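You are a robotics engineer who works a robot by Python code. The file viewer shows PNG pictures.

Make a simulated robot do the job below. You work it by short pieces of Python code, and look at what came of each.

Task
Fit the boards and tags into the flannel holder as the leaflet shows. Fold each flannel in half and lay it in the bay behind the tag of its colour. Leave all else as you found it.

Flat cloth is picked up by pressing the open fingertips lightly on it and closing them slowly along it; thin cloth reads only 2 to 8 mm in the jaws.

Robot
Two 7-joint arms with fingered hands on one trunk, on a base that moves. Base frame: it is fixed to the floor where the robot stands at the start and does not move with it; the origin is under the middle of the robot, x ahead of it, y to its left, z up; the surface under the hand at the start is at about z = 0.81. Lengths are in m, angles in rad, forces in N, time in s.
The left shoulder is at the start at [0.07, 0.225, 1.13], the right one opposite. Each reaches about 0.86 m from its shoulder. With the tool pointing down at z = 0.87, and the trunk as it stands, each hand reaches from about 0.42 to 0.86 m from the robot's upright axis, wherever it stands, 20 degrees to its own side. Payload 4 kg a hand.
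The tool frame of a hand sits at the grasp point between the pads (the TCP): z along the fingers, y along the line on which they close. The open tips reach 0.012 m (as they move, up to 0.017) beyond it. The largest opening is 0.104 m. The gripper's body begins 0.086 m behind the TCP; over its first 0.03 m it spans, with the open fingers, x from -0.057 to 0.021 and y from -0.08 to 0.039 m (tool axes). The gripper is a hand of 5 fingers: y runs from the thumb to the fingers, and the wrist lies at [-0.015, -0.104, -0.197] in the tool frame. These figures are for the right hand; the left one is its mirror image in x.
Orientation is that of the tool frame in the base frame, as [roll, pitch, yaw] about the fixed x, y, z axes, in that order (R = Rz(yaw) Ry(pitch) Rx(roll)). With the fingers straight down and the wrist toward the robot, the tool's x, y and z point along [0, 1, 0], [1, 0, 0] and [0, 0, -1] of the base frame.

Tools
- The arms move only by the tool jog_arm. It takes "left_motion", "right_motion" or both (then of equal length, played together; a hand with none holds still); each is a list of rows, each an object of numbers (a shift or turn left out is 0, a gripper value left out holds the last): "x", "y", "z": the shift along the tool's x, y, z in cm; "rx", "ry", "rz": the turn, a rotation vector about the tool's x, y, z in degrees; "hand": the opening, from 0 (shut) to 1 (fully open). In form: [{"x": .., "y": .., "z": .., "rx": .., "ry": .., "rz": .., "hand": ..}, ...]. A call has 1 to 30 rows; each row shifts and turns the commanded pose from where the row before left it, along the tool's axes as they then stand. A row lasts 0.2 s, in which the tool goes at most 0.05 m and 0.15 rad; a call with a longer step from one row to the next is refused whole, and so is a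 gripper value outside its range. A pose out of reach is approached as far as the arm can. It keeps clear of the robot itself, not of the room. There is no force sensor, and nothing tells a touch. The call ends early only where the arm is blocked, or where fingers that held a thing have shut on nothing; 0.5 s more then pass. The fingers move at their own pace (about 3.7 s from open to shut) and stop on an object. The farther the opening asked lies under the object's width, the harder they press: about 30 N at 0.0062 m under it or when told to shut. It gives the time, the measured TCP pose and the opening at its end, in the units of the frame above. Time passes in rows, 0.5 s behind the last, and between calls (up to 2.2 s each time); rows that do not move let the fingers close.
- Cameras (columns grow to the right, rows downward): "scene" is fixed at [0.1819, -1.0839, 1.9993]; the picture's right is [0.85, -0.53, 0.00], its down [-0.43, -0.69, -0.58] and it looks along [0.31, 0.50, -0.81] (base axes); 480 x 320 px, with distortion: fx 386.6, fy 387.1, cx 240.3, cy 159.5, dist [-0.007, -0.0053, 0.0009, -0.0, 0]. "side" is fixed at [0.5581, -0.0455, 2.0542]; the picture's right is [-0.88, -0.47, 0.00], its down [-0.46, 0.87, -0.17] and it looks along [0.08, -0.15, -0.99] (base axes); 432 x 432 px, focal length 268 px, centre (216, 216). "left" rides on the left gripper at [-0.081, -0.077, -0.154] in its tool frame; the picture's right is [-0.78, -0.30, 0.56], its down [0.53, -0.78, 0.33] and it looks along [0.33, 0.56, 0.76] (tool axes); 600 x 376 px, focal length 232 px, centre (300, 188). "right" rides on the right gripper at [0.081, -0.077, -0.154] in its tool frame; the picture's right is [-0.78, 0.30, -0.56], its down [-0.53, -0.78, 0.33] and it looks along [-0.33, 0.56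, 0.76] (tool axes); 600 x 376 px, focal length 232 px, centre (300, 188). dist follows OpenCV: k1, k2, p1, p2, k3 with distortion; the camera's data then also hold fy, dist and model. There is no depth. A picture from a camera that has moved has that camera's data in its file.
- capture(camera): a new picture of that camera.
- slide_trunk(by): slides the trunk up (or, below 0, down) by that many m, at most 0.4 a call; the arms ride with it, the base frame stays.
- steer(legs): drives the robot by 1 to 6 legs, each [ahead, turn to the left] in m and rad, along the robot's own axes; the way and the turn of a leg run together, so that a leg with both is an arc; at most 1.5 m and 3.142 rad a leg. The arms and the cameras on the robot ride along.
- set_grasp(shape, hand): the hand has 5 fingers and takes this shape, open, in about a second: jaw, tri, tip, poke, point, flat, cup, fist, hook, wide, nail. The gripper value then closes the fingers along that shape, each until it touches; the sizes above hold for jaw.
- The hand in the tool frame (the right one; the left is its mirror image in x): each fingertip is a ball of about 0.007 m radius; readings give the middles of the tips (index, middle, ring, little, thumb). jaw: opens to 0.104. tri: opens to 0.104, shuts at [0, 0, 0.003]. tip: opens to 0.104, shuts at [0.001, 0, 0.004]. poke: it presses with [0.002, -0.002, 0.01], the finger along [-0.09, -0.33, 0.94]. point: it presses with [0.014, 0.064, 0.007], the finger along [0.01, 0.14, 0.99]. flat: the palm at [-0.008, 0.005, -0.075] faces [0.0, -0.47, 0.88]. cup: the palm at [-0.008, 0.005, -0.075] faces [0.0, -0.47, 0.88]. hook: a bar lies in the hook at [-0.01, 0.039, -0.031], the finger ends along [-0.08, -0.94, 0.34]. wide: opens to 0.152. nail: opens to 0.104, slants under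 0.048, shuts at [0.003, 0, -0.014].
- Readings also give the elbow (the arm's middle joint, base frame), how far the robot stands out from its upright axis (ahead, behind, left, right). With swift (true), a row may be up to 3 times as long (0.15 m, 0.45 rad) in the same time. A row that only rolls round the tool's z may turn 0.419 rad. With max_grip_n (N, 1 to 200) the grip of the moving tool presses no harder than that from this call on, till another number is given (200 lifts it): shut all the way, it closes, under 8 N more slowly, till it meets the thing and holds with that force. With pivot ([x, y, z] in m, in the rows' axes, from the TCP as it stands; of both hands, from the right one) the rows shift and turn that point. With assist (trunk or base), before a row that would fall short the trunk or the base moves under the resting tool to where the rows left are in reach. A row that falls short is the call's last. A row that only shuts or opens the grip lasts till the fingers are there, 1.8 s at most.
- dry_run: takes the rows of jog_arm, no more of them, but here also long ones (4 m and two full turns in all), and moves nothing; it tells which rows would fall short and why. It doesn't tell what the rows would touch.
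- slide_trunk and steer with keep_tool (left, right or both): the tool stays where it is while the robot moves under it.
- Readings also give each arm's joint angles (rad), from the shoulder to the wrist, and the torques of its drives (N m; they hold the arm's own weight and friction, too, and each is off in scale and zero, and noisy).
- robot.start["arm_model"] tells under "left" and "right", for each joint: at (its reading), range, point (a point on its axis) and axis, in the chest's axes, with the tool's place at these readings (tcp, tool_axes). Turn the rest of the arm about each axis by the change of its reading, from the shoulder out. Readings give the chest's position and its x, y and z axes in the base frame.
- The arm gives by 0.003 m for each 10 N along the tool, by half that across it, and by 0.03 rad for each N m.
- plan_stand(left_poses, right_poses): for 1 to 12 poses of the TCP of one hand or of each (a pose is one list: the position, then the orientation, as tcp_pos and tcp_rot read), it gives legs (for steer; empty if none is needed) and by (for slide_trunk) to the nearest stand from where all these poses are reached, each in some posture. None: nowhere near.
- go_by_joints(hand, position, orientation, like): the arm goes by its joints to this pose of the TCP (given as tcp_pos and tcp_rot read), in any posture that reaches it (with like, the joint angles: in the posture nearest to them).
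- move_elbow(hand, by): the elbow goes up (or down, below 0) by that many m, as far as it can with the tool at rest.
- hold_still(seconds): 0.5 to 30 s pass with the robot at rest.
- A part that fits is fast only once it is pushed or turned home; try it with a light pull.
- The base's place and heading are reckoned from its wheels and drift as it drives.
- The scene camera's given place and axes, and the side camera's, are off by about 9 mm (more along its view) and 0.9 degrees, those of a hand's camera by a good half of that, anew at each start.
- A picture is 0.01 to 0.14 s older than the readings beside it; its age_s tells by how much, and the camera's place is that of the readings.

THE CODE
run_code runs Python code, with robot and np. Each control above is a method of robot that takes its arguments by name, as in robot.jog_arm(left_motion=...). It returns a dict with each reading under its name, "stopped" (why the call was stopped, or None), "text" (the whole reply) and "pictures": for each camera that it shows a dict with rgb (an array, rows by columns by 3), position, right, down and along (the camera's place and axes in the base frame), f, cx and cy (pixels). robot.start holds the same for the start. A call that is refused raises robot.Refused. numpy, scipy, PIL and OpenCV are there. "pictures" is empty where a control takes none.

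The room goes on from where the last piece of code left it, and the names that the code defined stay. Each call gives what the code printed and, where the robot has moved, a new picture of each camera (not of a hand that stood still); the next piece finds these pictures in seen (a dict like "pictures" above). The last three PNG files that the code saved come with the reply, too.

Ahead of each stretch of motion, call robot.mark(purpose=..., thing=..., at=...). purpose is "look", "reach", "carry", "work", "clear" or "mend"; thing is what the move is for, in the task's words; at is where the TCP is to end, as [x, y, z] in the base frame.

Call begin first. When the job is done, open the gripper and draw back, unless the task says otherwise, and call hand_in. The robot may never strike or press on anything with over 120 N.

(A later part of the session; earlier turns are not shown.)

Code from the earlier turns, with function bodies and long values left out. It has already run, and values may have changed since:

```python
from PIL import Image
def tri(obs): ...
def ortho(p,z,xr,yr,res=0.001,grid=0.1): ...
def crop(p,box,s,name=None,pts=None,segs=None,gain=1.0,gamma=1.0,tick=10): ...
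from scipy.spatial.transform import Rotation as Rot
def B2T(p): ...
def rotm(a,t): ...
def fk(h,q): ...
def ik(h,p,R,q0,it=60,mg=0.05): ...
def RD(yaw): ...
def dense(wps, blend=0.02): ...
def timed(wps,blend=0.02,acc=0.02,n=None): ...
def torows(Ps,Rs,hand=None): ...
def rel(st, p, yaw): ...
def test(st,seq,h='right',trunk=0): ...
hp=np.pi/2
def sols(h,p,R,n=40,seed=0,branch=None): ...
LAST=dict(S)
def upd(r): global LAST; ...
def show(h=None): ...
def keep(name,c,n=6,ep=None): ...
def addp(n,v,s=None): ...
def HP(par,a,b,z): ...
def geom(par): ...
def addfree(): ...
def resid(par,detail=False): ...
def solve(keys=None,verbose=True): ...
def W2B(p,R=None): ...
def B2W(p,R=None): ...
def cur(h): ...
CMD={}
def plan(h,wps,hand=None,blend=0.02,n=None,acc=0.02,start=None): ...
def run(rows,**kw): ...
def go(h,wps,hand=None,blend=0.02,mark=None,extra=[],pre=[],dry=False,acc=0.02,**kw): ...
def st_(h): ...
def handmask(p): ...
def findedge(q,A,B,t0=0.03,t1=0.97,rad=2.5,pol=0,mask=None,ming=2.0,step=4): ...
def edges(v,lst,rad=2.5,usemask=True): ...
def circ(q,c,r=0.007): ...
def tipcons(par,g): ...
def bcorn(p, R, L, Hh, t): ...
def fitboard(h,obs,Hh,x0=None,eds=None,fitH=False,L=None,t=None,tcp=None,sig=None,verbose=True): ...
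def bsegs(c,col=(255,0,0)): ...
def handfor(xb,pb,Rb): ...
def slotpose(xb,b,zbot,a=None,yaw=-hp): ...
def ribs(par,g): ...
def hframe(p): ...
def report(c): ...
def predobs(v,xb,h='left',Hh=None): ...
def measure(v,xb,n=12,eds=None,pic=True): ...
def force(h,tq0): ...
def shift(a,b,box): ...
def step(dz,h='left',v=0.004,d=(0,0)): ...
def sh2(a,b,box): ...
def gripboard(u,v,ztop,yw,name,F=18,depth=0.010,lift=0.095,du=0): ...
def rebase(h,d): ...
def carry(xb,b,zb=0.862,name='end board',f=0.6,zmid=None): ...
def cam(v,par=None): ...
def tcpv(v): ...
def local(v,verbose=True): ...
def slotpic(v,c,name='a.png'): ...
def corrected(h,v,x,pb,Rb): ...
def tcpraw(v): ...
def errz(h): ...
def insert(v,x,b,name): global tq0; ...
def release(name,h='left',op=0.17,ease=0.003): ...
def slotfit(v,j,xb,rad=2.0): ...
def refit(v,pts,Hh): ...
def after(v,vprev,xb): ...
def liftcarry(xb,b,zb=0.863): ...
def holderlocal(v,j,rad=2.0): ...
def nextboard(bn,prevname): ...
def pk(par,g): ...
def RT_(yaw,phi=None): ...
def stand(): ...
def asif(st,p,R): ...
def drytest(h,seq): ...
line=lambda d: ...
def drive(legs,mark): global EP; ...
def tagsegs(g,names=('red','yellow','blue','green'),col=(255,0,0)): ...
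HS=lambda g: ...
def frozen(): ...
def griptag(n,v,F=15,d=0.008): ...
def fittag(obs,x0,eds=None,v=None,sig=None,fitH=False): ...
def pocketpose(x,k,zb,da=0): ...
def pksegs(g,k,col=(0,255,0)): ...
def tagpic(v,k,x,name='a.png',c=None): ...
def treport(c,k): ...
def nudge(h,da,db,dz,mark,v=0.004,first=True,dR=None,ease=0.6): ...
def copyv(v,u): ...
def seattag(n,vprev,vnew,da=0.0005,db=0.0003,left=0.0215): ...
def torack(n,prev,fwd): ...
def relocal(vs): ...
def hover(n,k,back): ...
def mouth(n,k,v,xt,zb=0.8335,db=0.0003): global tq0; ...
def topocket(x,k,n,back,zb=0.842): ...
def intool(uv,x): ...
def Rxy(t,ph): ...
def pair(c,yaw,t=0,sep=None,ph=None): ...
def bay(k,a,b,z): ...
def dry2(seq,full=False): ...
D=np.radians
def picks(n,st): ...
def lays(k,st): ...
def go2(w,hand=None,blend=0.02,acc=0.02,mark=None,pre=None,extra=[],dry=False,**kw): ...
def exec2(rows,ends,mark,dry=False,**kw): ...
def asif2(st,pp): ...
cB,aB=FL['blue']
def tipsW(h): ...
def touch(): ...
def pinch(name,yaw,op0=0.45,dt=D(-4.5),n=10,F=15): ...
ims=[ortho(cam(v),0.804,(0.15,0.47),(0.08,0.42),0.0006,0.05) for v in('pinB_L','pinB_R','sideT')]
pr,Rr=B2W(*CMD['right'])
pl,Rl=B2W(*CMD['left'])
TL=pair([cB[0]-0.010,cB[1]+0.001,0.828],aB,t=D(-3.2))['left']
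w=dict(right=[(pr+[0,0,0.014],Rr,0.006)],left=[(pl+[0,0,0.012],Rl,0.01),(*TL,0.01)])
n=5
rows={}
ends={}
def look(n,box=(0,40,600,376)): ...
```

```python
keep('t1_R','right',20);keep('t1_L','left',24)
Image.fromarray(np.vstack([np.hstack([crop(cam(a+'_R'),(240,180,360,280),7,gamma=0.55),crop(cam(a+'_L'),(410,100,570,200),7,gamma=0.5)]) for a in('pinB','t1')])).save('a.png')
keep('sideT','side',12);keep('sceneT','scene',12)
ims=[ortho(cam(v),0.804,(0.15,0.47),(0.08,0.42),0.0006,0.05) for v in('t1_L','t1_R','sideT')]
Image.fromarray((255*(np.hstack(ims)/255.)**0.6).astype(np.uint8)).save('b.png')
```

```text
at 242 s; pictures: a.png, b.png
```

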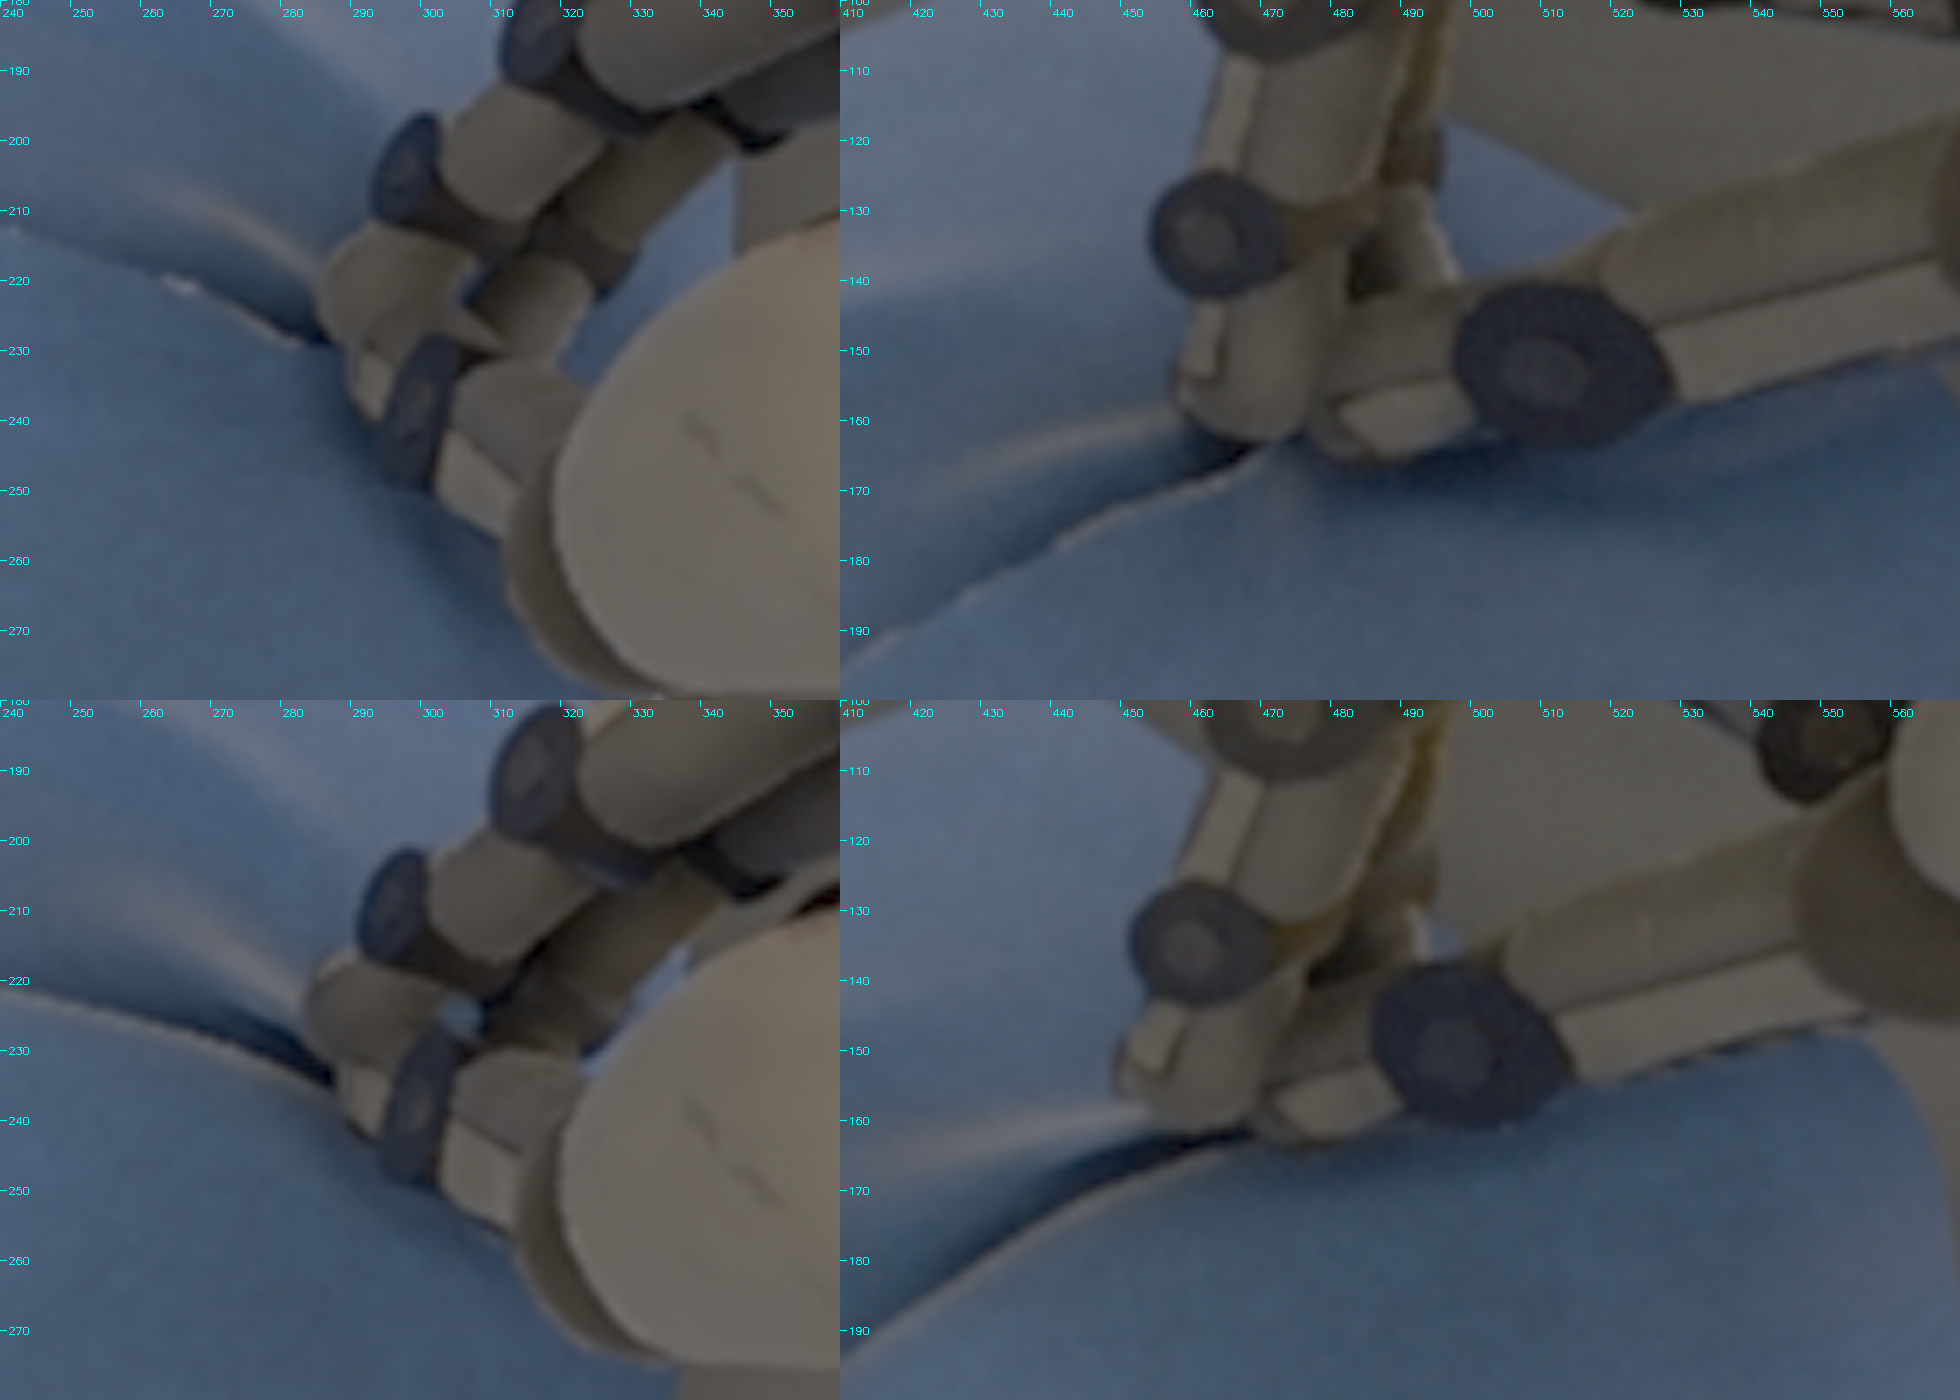

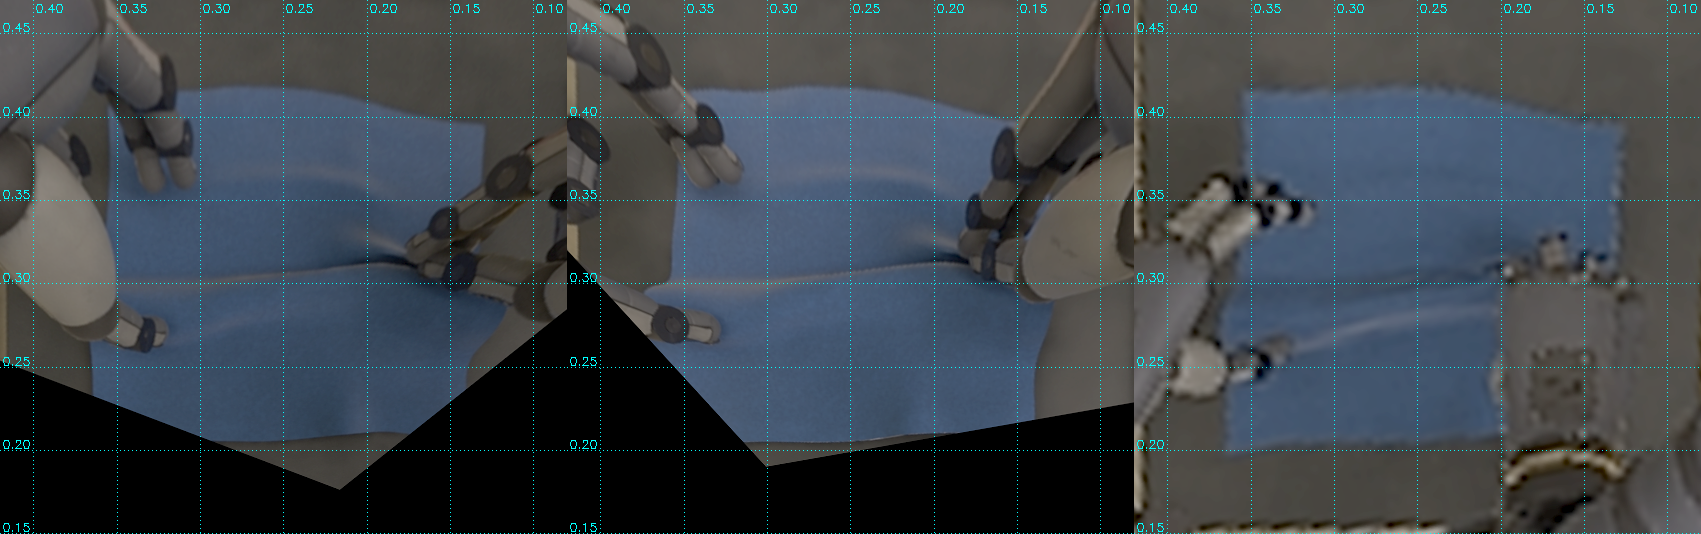

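```python
def pinchrows(h,yaw,op0,dt,n):
    ax=RD(yaw)[:,0];pc,Rc=B2W(*CMD[h]);ops=np.linspace(op0,0,n+1);d=0.014+0.104*np.maximum(ops,0.1);f=(1/d-1/d[0])/(1/d[-1]-1/d[0])
    W=[W2B(pc,Rot.from_rotvec(ax*dt*a).as_matrix()@Rc) for a in np.r_[0,f[1:]]]
    r=torows(np.array([w[0] for w in W]),np.array([w[1] for w in W]))
    for i,row in enumerate(r): row['hand']=float(ops[i+1])
    return r,W[-1]
TQ={h:LAST[h+'_joint torques'] for h in('left','right')};E0=dict(left=0.3,right=0);F0={h:np.array(LAST[h+'_fingertips']) for h in TQ}
TL=pair([cB[0]-0.010,cB[1]+0.001,0.8105],aB,t=D(-3.6))['left']
go('left',[(*TL,0.006)],mark=('mend','blue flannel'))
print(errz('left'),force('left',TQ['left']),(tipsW('left')-[0,0,0.007]).round(4))
look('t2')
rows,end=pinchrows('left',aB,0.64,D(-5.5),14)
robot.mark(purpose='work',thing='blue flannel',at=list(map(float,end[0])))
CMD['left']=end;run({'left':rows+[{},{}]},max_grip_n=15)
print(errz('left'),force('left',TQ['left']),(tipsW('left')-[0,0,0.007]).round(4),LAST['left_opening'],LAST['left_fingertips'])
look('t3')
```

```text
4 rows; err mm [1.  0.4 4.7] rot deg [0.22 0.17 0.04]
left [0.3084 0.3246 0.8152] yaw -5.27 open 0.0665 q [1.037, 0.929, -1.429, 1.696, 1.328, -0.571, 0.297] tq [10.14, 4.95, 1.03, 1.26, 0.03, -0.15, -0.32] elb [-0.09  0.5   1.07] chest z 1.1799 t 243.4
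4.7000000000001485 [0.4 1.3 7.1] [[0.3478 0.3111 0.8096]
 [0.3493 0.3286 0.8041]
 [0.302  0.3666 0.852 ]
 [0.3027 0.3785 0.8557]
 [0.2667 0.3266 0.8033]]
2.7000000000003688 [ 2.3 -1.1  3.6] [[0.3175 0.3149 0.8071]
 [0.3199 0.3311 0.8025]
 [0.2989 0.3687 0.8597]
 [0.2992 0.3824 0.8609]
 [0.3032 0.3208 0.8066]] 0.011 [[-0.0075, 0.0104, 0.0033], [0.0095, 0.0105, 0.0027], [0.0246, -0.0042, -0.0657], [0.0372, -0.005, -0.0711], [-0.0038, -0.0043, 0.0]]
at 247 s; pictures: scene, left, side, a.png
```

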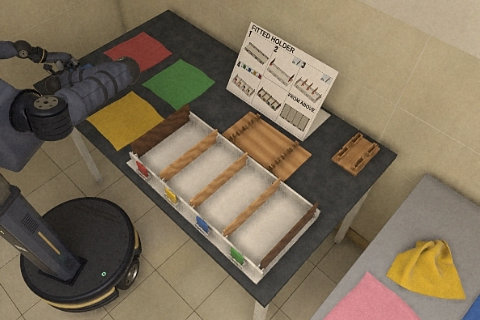

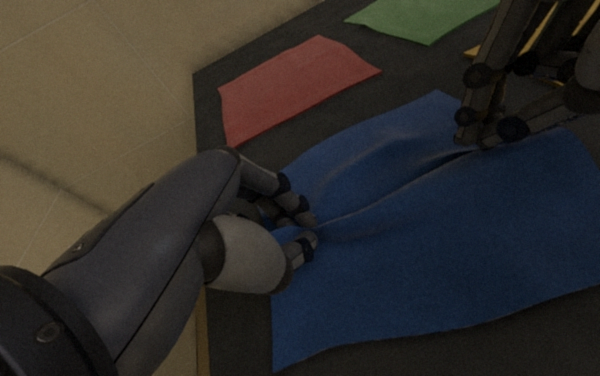

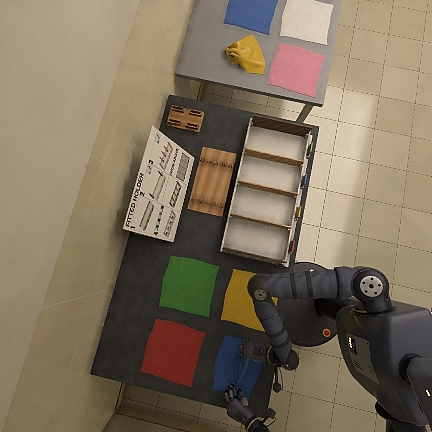

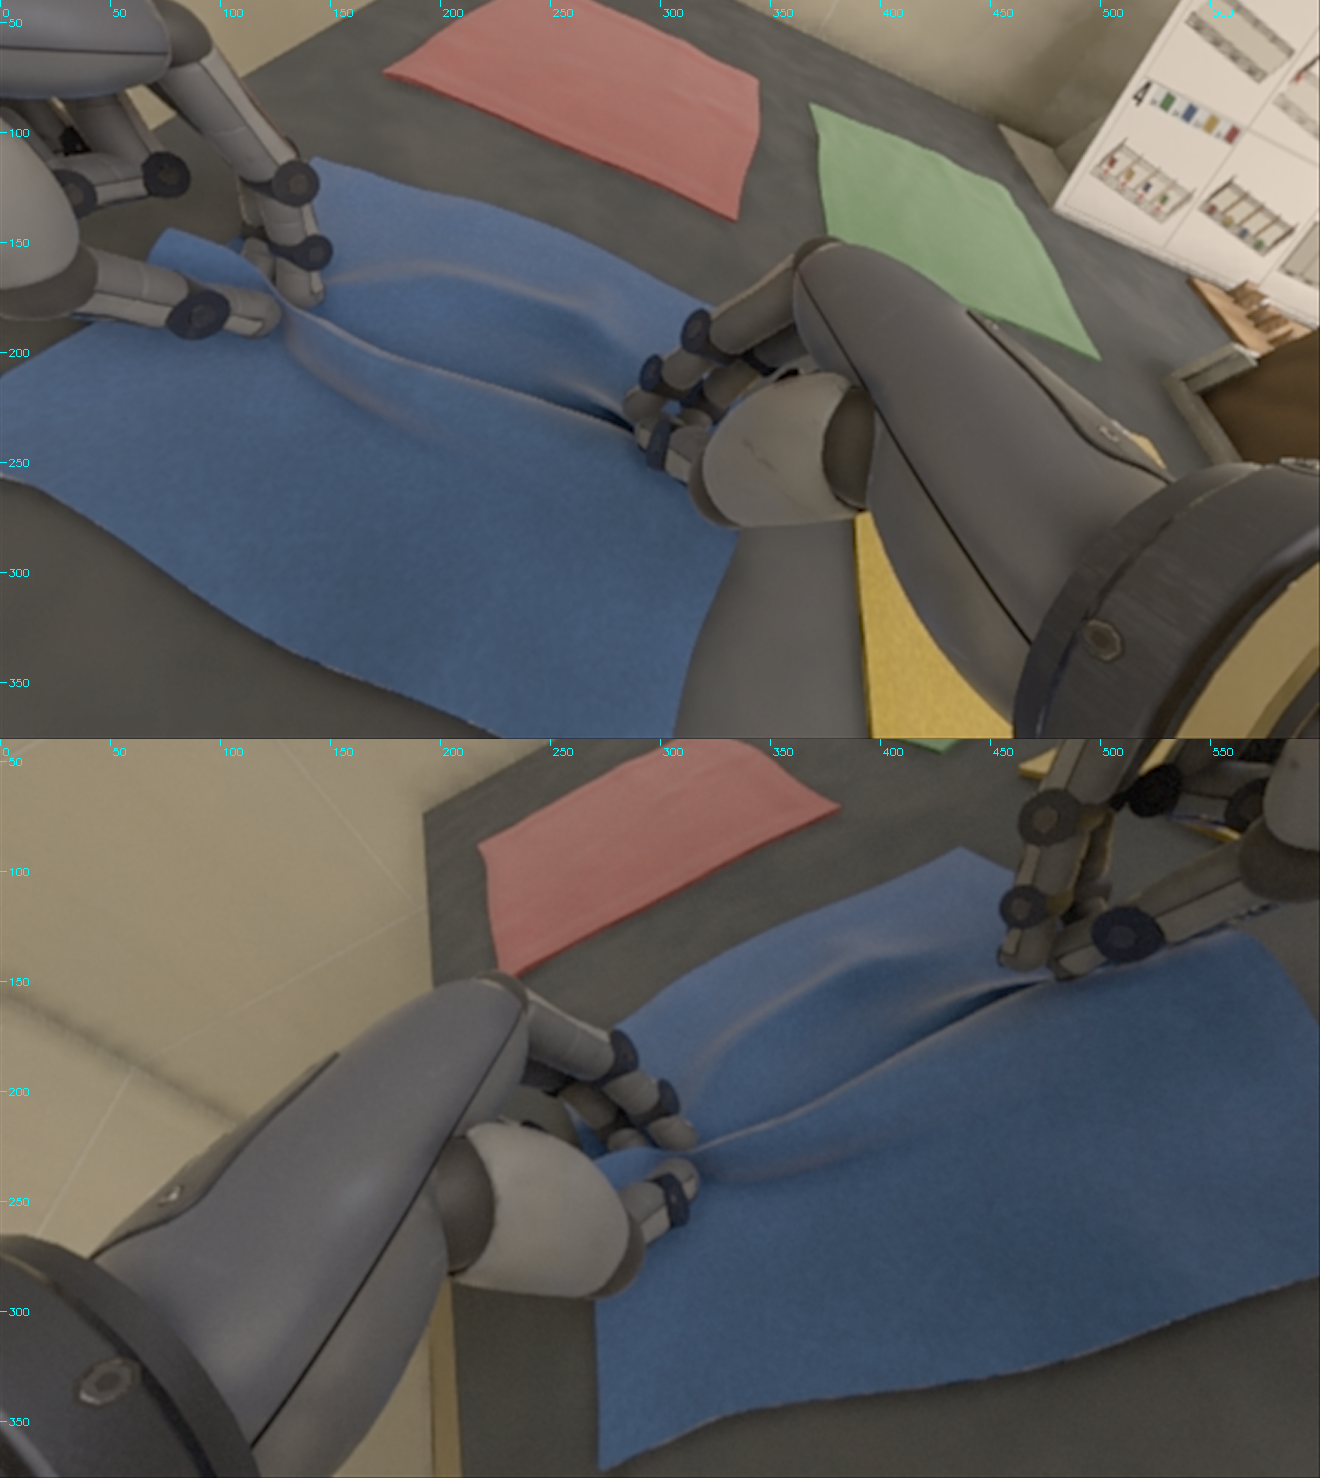

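```python
keep('sideT','side',12)
ims=[ortho(cam(v),0.804,(0.15,0.47),(0.08,0.42),0.0006,0.05) for v in('t3_L','t3_R','sideT')]
Image.fromarray((255*(np.hstack(ims)/255.)**0.6).astype(np.uint8)).save('b.png')
print(LAST['right_opening'],LAST['right_fingertips'],tipsW('right').round(4))
```

```text
0.0 [[0.0093, 0.0051, 0.0037], [-0.0109, 0.0024, 0.0041], [-0.0259, -0.0057, -0.0606], [-0.0365, -0.0072, -0.067], [0.0008, -0.0025, 0.0016]] [[0.3092 0.183  0.8271]
 [0.3058 0.1641 0.8201]
 [0.2859 0.1316 0.8751]
 [0.2828 0.1197 0.8776]
 [0.301  0.1749 0.8253]]
at 247 s; pictures: b.png
```

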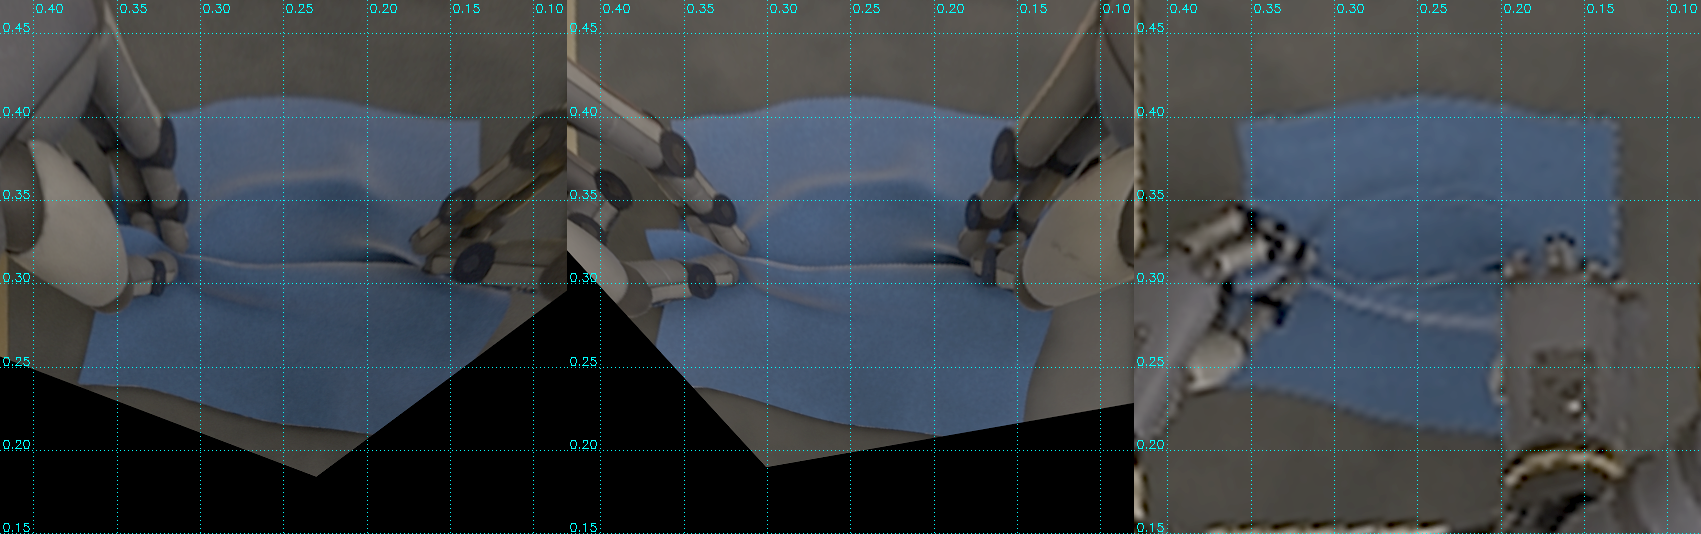

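```python
CMD.pop('right',None)
pl=cur('left')[0];pr=cur('right')[0];cc=(pl+pr)/2;dd=pl-pr;yw=np.arctan2(dd[1],dd[0])-hp;print(cc,np.degrees(yw),np.hypot(*dd[:2]))
T=pair([cc[0],cc[1],0.95],yw,t=0,sep=np.hypot(*dd[:2]))
pl,Rl=B2W(*CMD['left']);pr,Rr=cur('right')
r=go2(dict(left=[(np.r_[pl[:2],0.845],Rl,0.01),(*T['left'],0.018)],right=[(np.r_[pr[:2],0.845],Rr,0.006),(*T['right'],0.018)]),blend=0.005,acc=0.006,mark=('work','blue flannel'))
print(LAST['left_opening'],LAST['right_opening']);look('t4')
```

```text
[0.3055 0.2488 0.82  ] -1.818097306933293 0.15061928827344787
11 rows
left err mm [-0.4  0.2 -0.1] rot [ 0.01 -0.09 -0.16]
left [0.3076 0.3242 0.9499] yaw -1.98 open 0.0074 q [1.265, 0.986, -1.326, 1.855, 1.407, -0.895, 0.494] tq [13.75, 3.8, 4.7, 0.57, 0.02, 0.63, -0.14] elb [-0.09  0.51  1.12] chest z 1.1806 t 249.6
right err mm [ 0.1  0.7 -0.2] rot [-0.12 -0.09 -0.16]
right [0.3033 0.1742 0.9498] yaw -1.98 open 0.0 q [1.602, 0.295, -1.759, 2.07, -2.307, 1.616, -0.756] tq [14.42, -0.52, 5.98, -0.15, -0.89, 0.24, -0.06] elb [ 0.36 -0.16  1.19] chest z 1.1806 t 249.6
0.0074 0.0
at 250 s; pictures: scene, right, left, side, a.png
```

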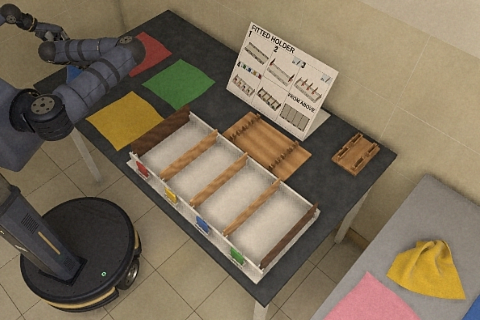

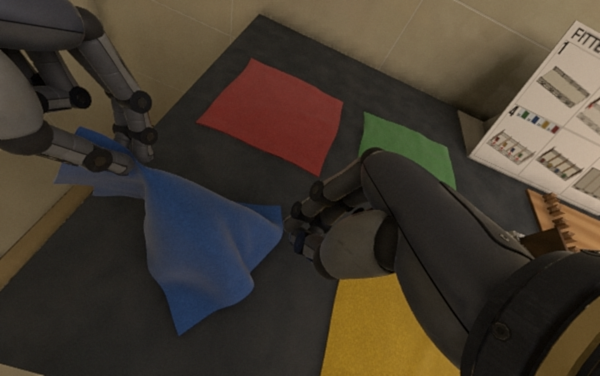

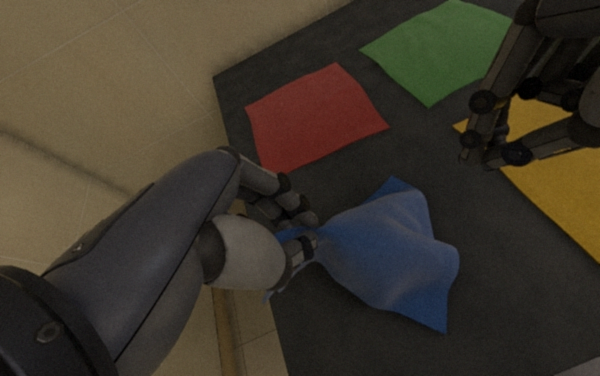

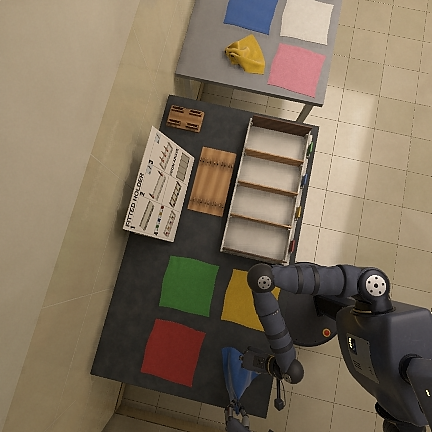

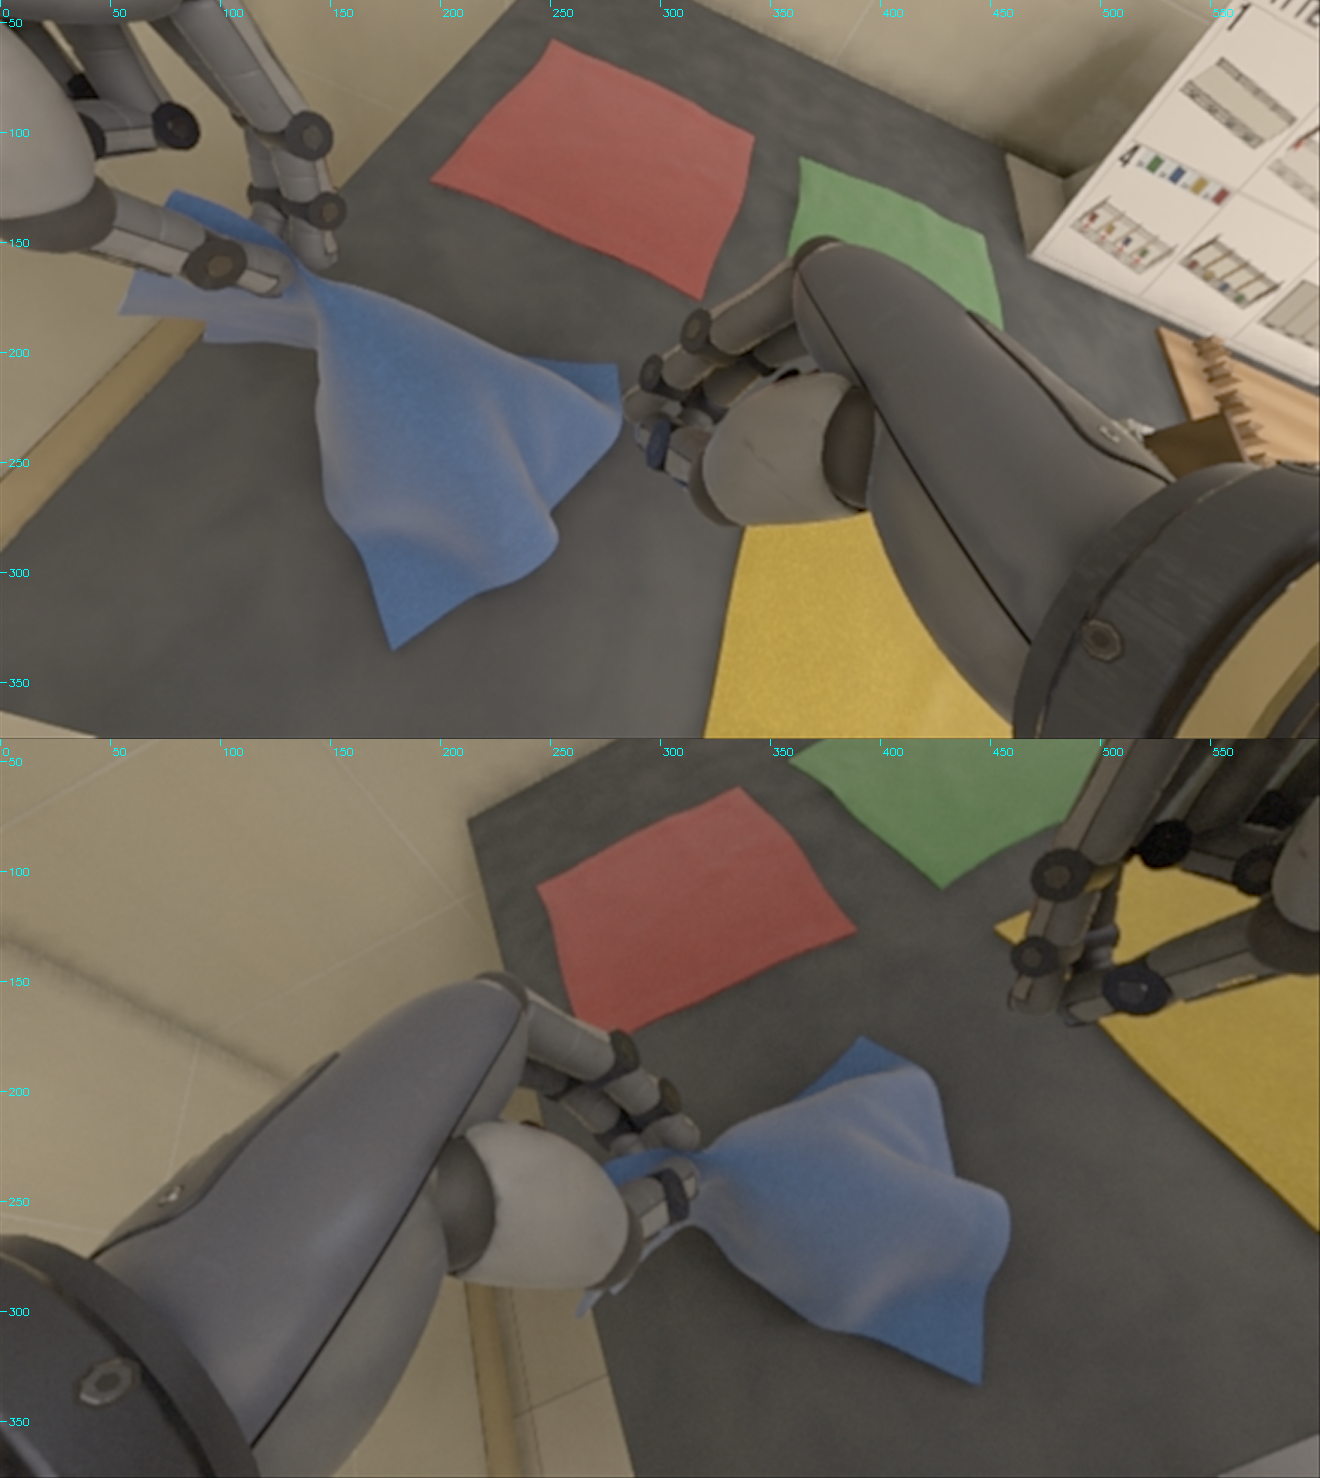

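```python
keep('sideT','side',12);keep('sceneT','scene',12)
def tr(n,a,b): 
    try: r=tri([(cam(n+'_R'),a),(cam(n+'_L'),b)])
    except Exception: r=tri([cam(n+'_R'),cam(n+'_L')],[a,b])
    return r
for k,(a,b) in dict(FR=((281,206),(392,175)),NR=((178,335),(446,333)),h1=((283,228),(421,190)),h2=((253,285),(459,258)),val=((250,270),(433,236))).items(): print(k,tr('t4',a,b))
ims=[ortho(cam(v),0.804,(0.15,0.47),(0.08,0.46),0.0006,0.05) for v in('t4_L','t4_R','sideT')]
Image.fromarray((255*(np.hstack(ims)/255.)**0.6).astype(np.uint8)).save('b.png')
Image.fromarray(np.hstack([crop(cam('t4_R'),(40,110,300,345),3.6,gamma=0.6,tick=20),crop(cam('t4_L'),(240,125,480,360),3.6,gamma=0.5,tick=20)])).save('a.png')
```

```text
FR (array([0.4015, 0.1867, 0.7982]), [array([-0. ,  0.1]), array([-0. , -0.1])])
NR (array([0.2081, 0.2427, 0.8056]), [array([ 0. , -0.1]), array([0. , 0.1])])
h1 (array([0.3552, 0.1754, 0.8207]), [array([-1.1,  1.9]), array([-0.9, -2.2])])
h2 (array([0.2701, 0.1885, 0.8193]), [array([-3.3,  5. ]), array([-2.4, -6. ])])
val (array([0.2951, 0.1963, 0.8109]), [array([ 0.6, -1.4]), array([0.8, 1.4])])
at 250 s; pictures: b.png, a.png
```

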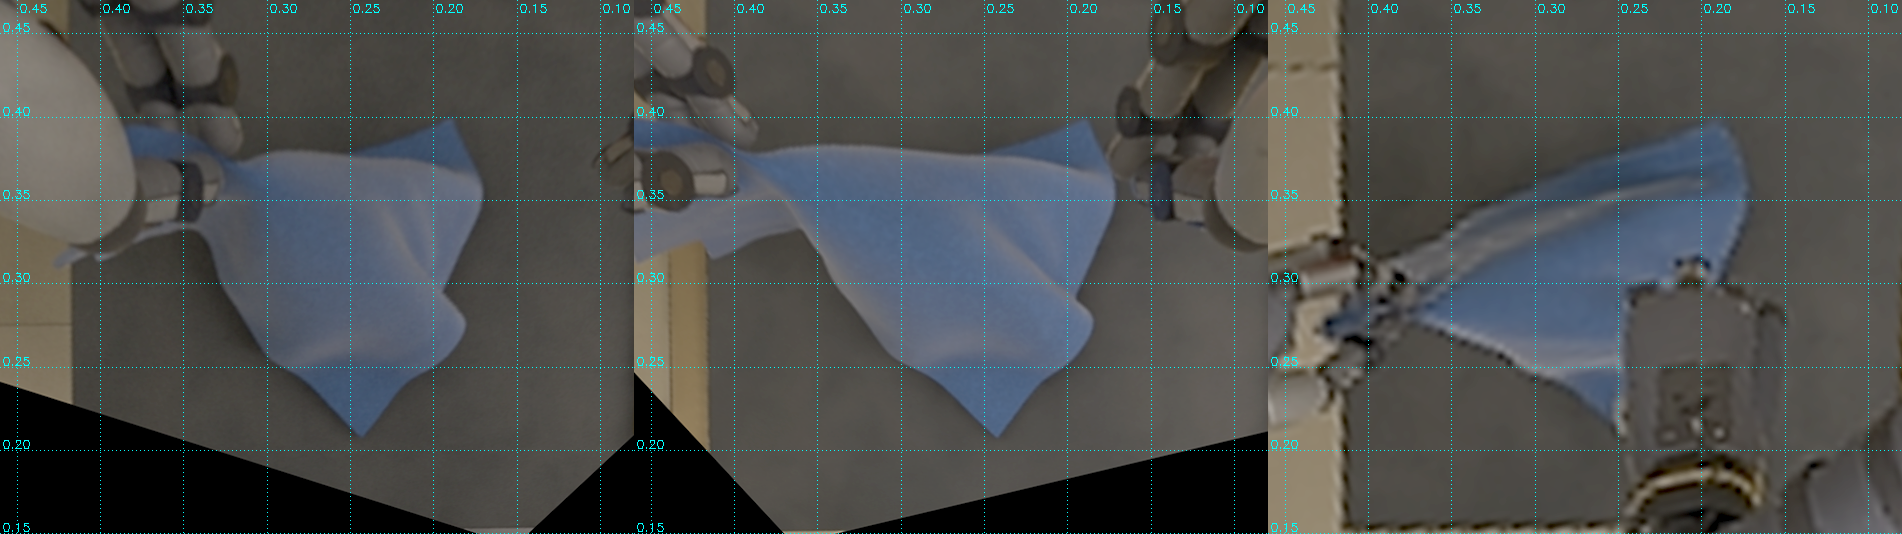

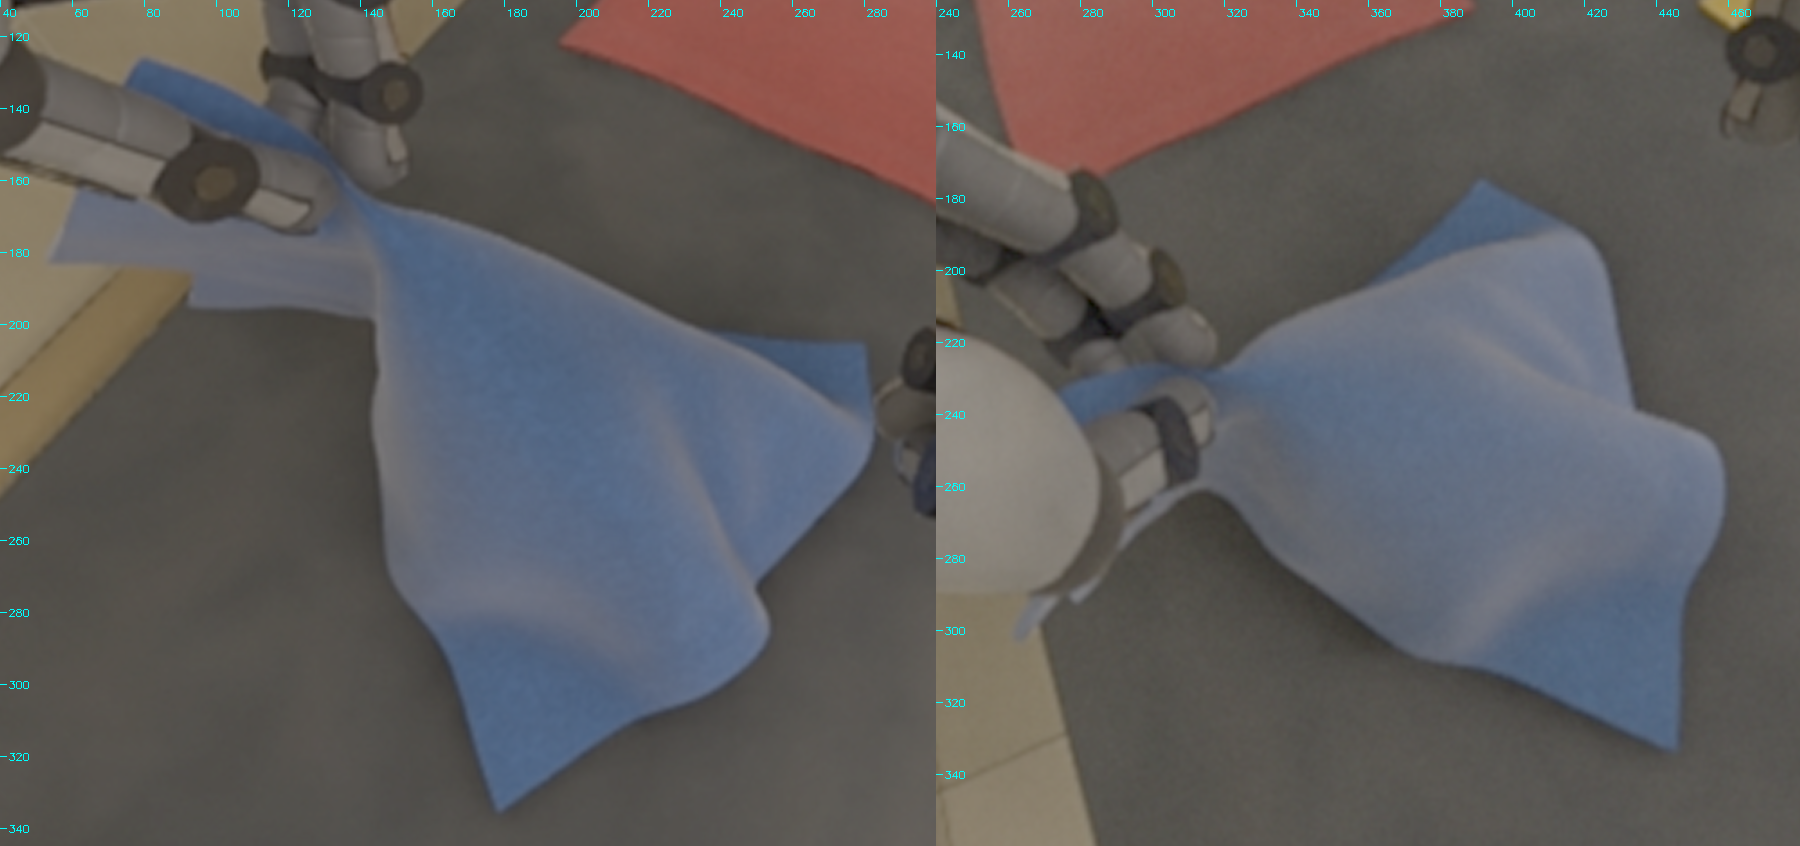

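```python
print(tr('t4',(54,182),(263,302)),tr('t4',(93,196),(278,292)))
Rl=pair([0,0,0],D(-2))['left'][1];Rr=pair([0,0,0],D(-2),t=D(-3))['right'][1]
r=go2(dict(left=[((0.308,0.348,0.92),Rl,0.012),((0.308,0.364,0.887),Rl,0.01)],right=[((0.303,0.195,0.89),Rr,0.012)]),blend=0.01,acc=0.006,mark=('mend','blue flannel'),dry=True)
rows={};ends={}
rows['left'],ends['left']=plan('left',[((0.308,0.348,0.92),Rl,0.012),((0.308,0.364,0.887),Rl,0.01)],None,0.01,n=10,acc=0.006)
rows['right'],ends['right']=plan('right',[((0.303,0.205,0.885),Rr,0.012)],0.8,0.01,n=10,acc=0.006)
exec2(rows,ends,('mend','blue flannel'))
print(LAST['left_opening'],LAST['right_opening']);look('t5')
keep('sideT','side',12)
ims=[ortho(cam(v),0.804,(0.15,0.47),(0.08,0.46),0.0006,0.05) for v in('t5_L','t5_R','sideT')]
Image.fromarray((255*(np.hstack(ims)/255.)**0.6).astype(np.uint8)).save('b.png')
```

```text
(array([0.2902, 0.3903, 0.8911]), [array([ 0.1, -0.1]), array([0. , 0.2])]) (array([0.3064, 0.3927, 0.834 ]), [array([ 0.4, -0.5]), array([0.1, 0.5])])
8 rows; every row is in reach
10 rows
left err mm [0.3 0.  0.2] rot [-0.11 -0.09  0.02]
left [0.3083 0.364  0.8872] yaw -1.98 open 0.0074 q [1.145, 0.995, -1.337, 1.716, 1.461, -0.778, 0.29] tq [13.87, 5.49, 4.53, 1.66, 0.08, 0.6, -0.11] elb [-0.1   0.51  1.1 ] chest z 1.1806 t 252.5
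right err mm [ 0.   0.3 -0.2] rot [-0.21  0.08  0.02]
right [0.303  0.2053 0.8848] yaw -1.97 open 0.0846 q [1.494, 0.169, -1.876, 1.915, -2.466, 1.574, -0.702] tq [15.08, -1.52, 5.99, 0.55, -0.86, 0.25, -0.11] elb [ 0.35 -0.12  1.15] chest z 1.1806 t 252.5
0.0074 0.0846
at 252 s; pictures: scene, right, left, side, a.png, b.png
```

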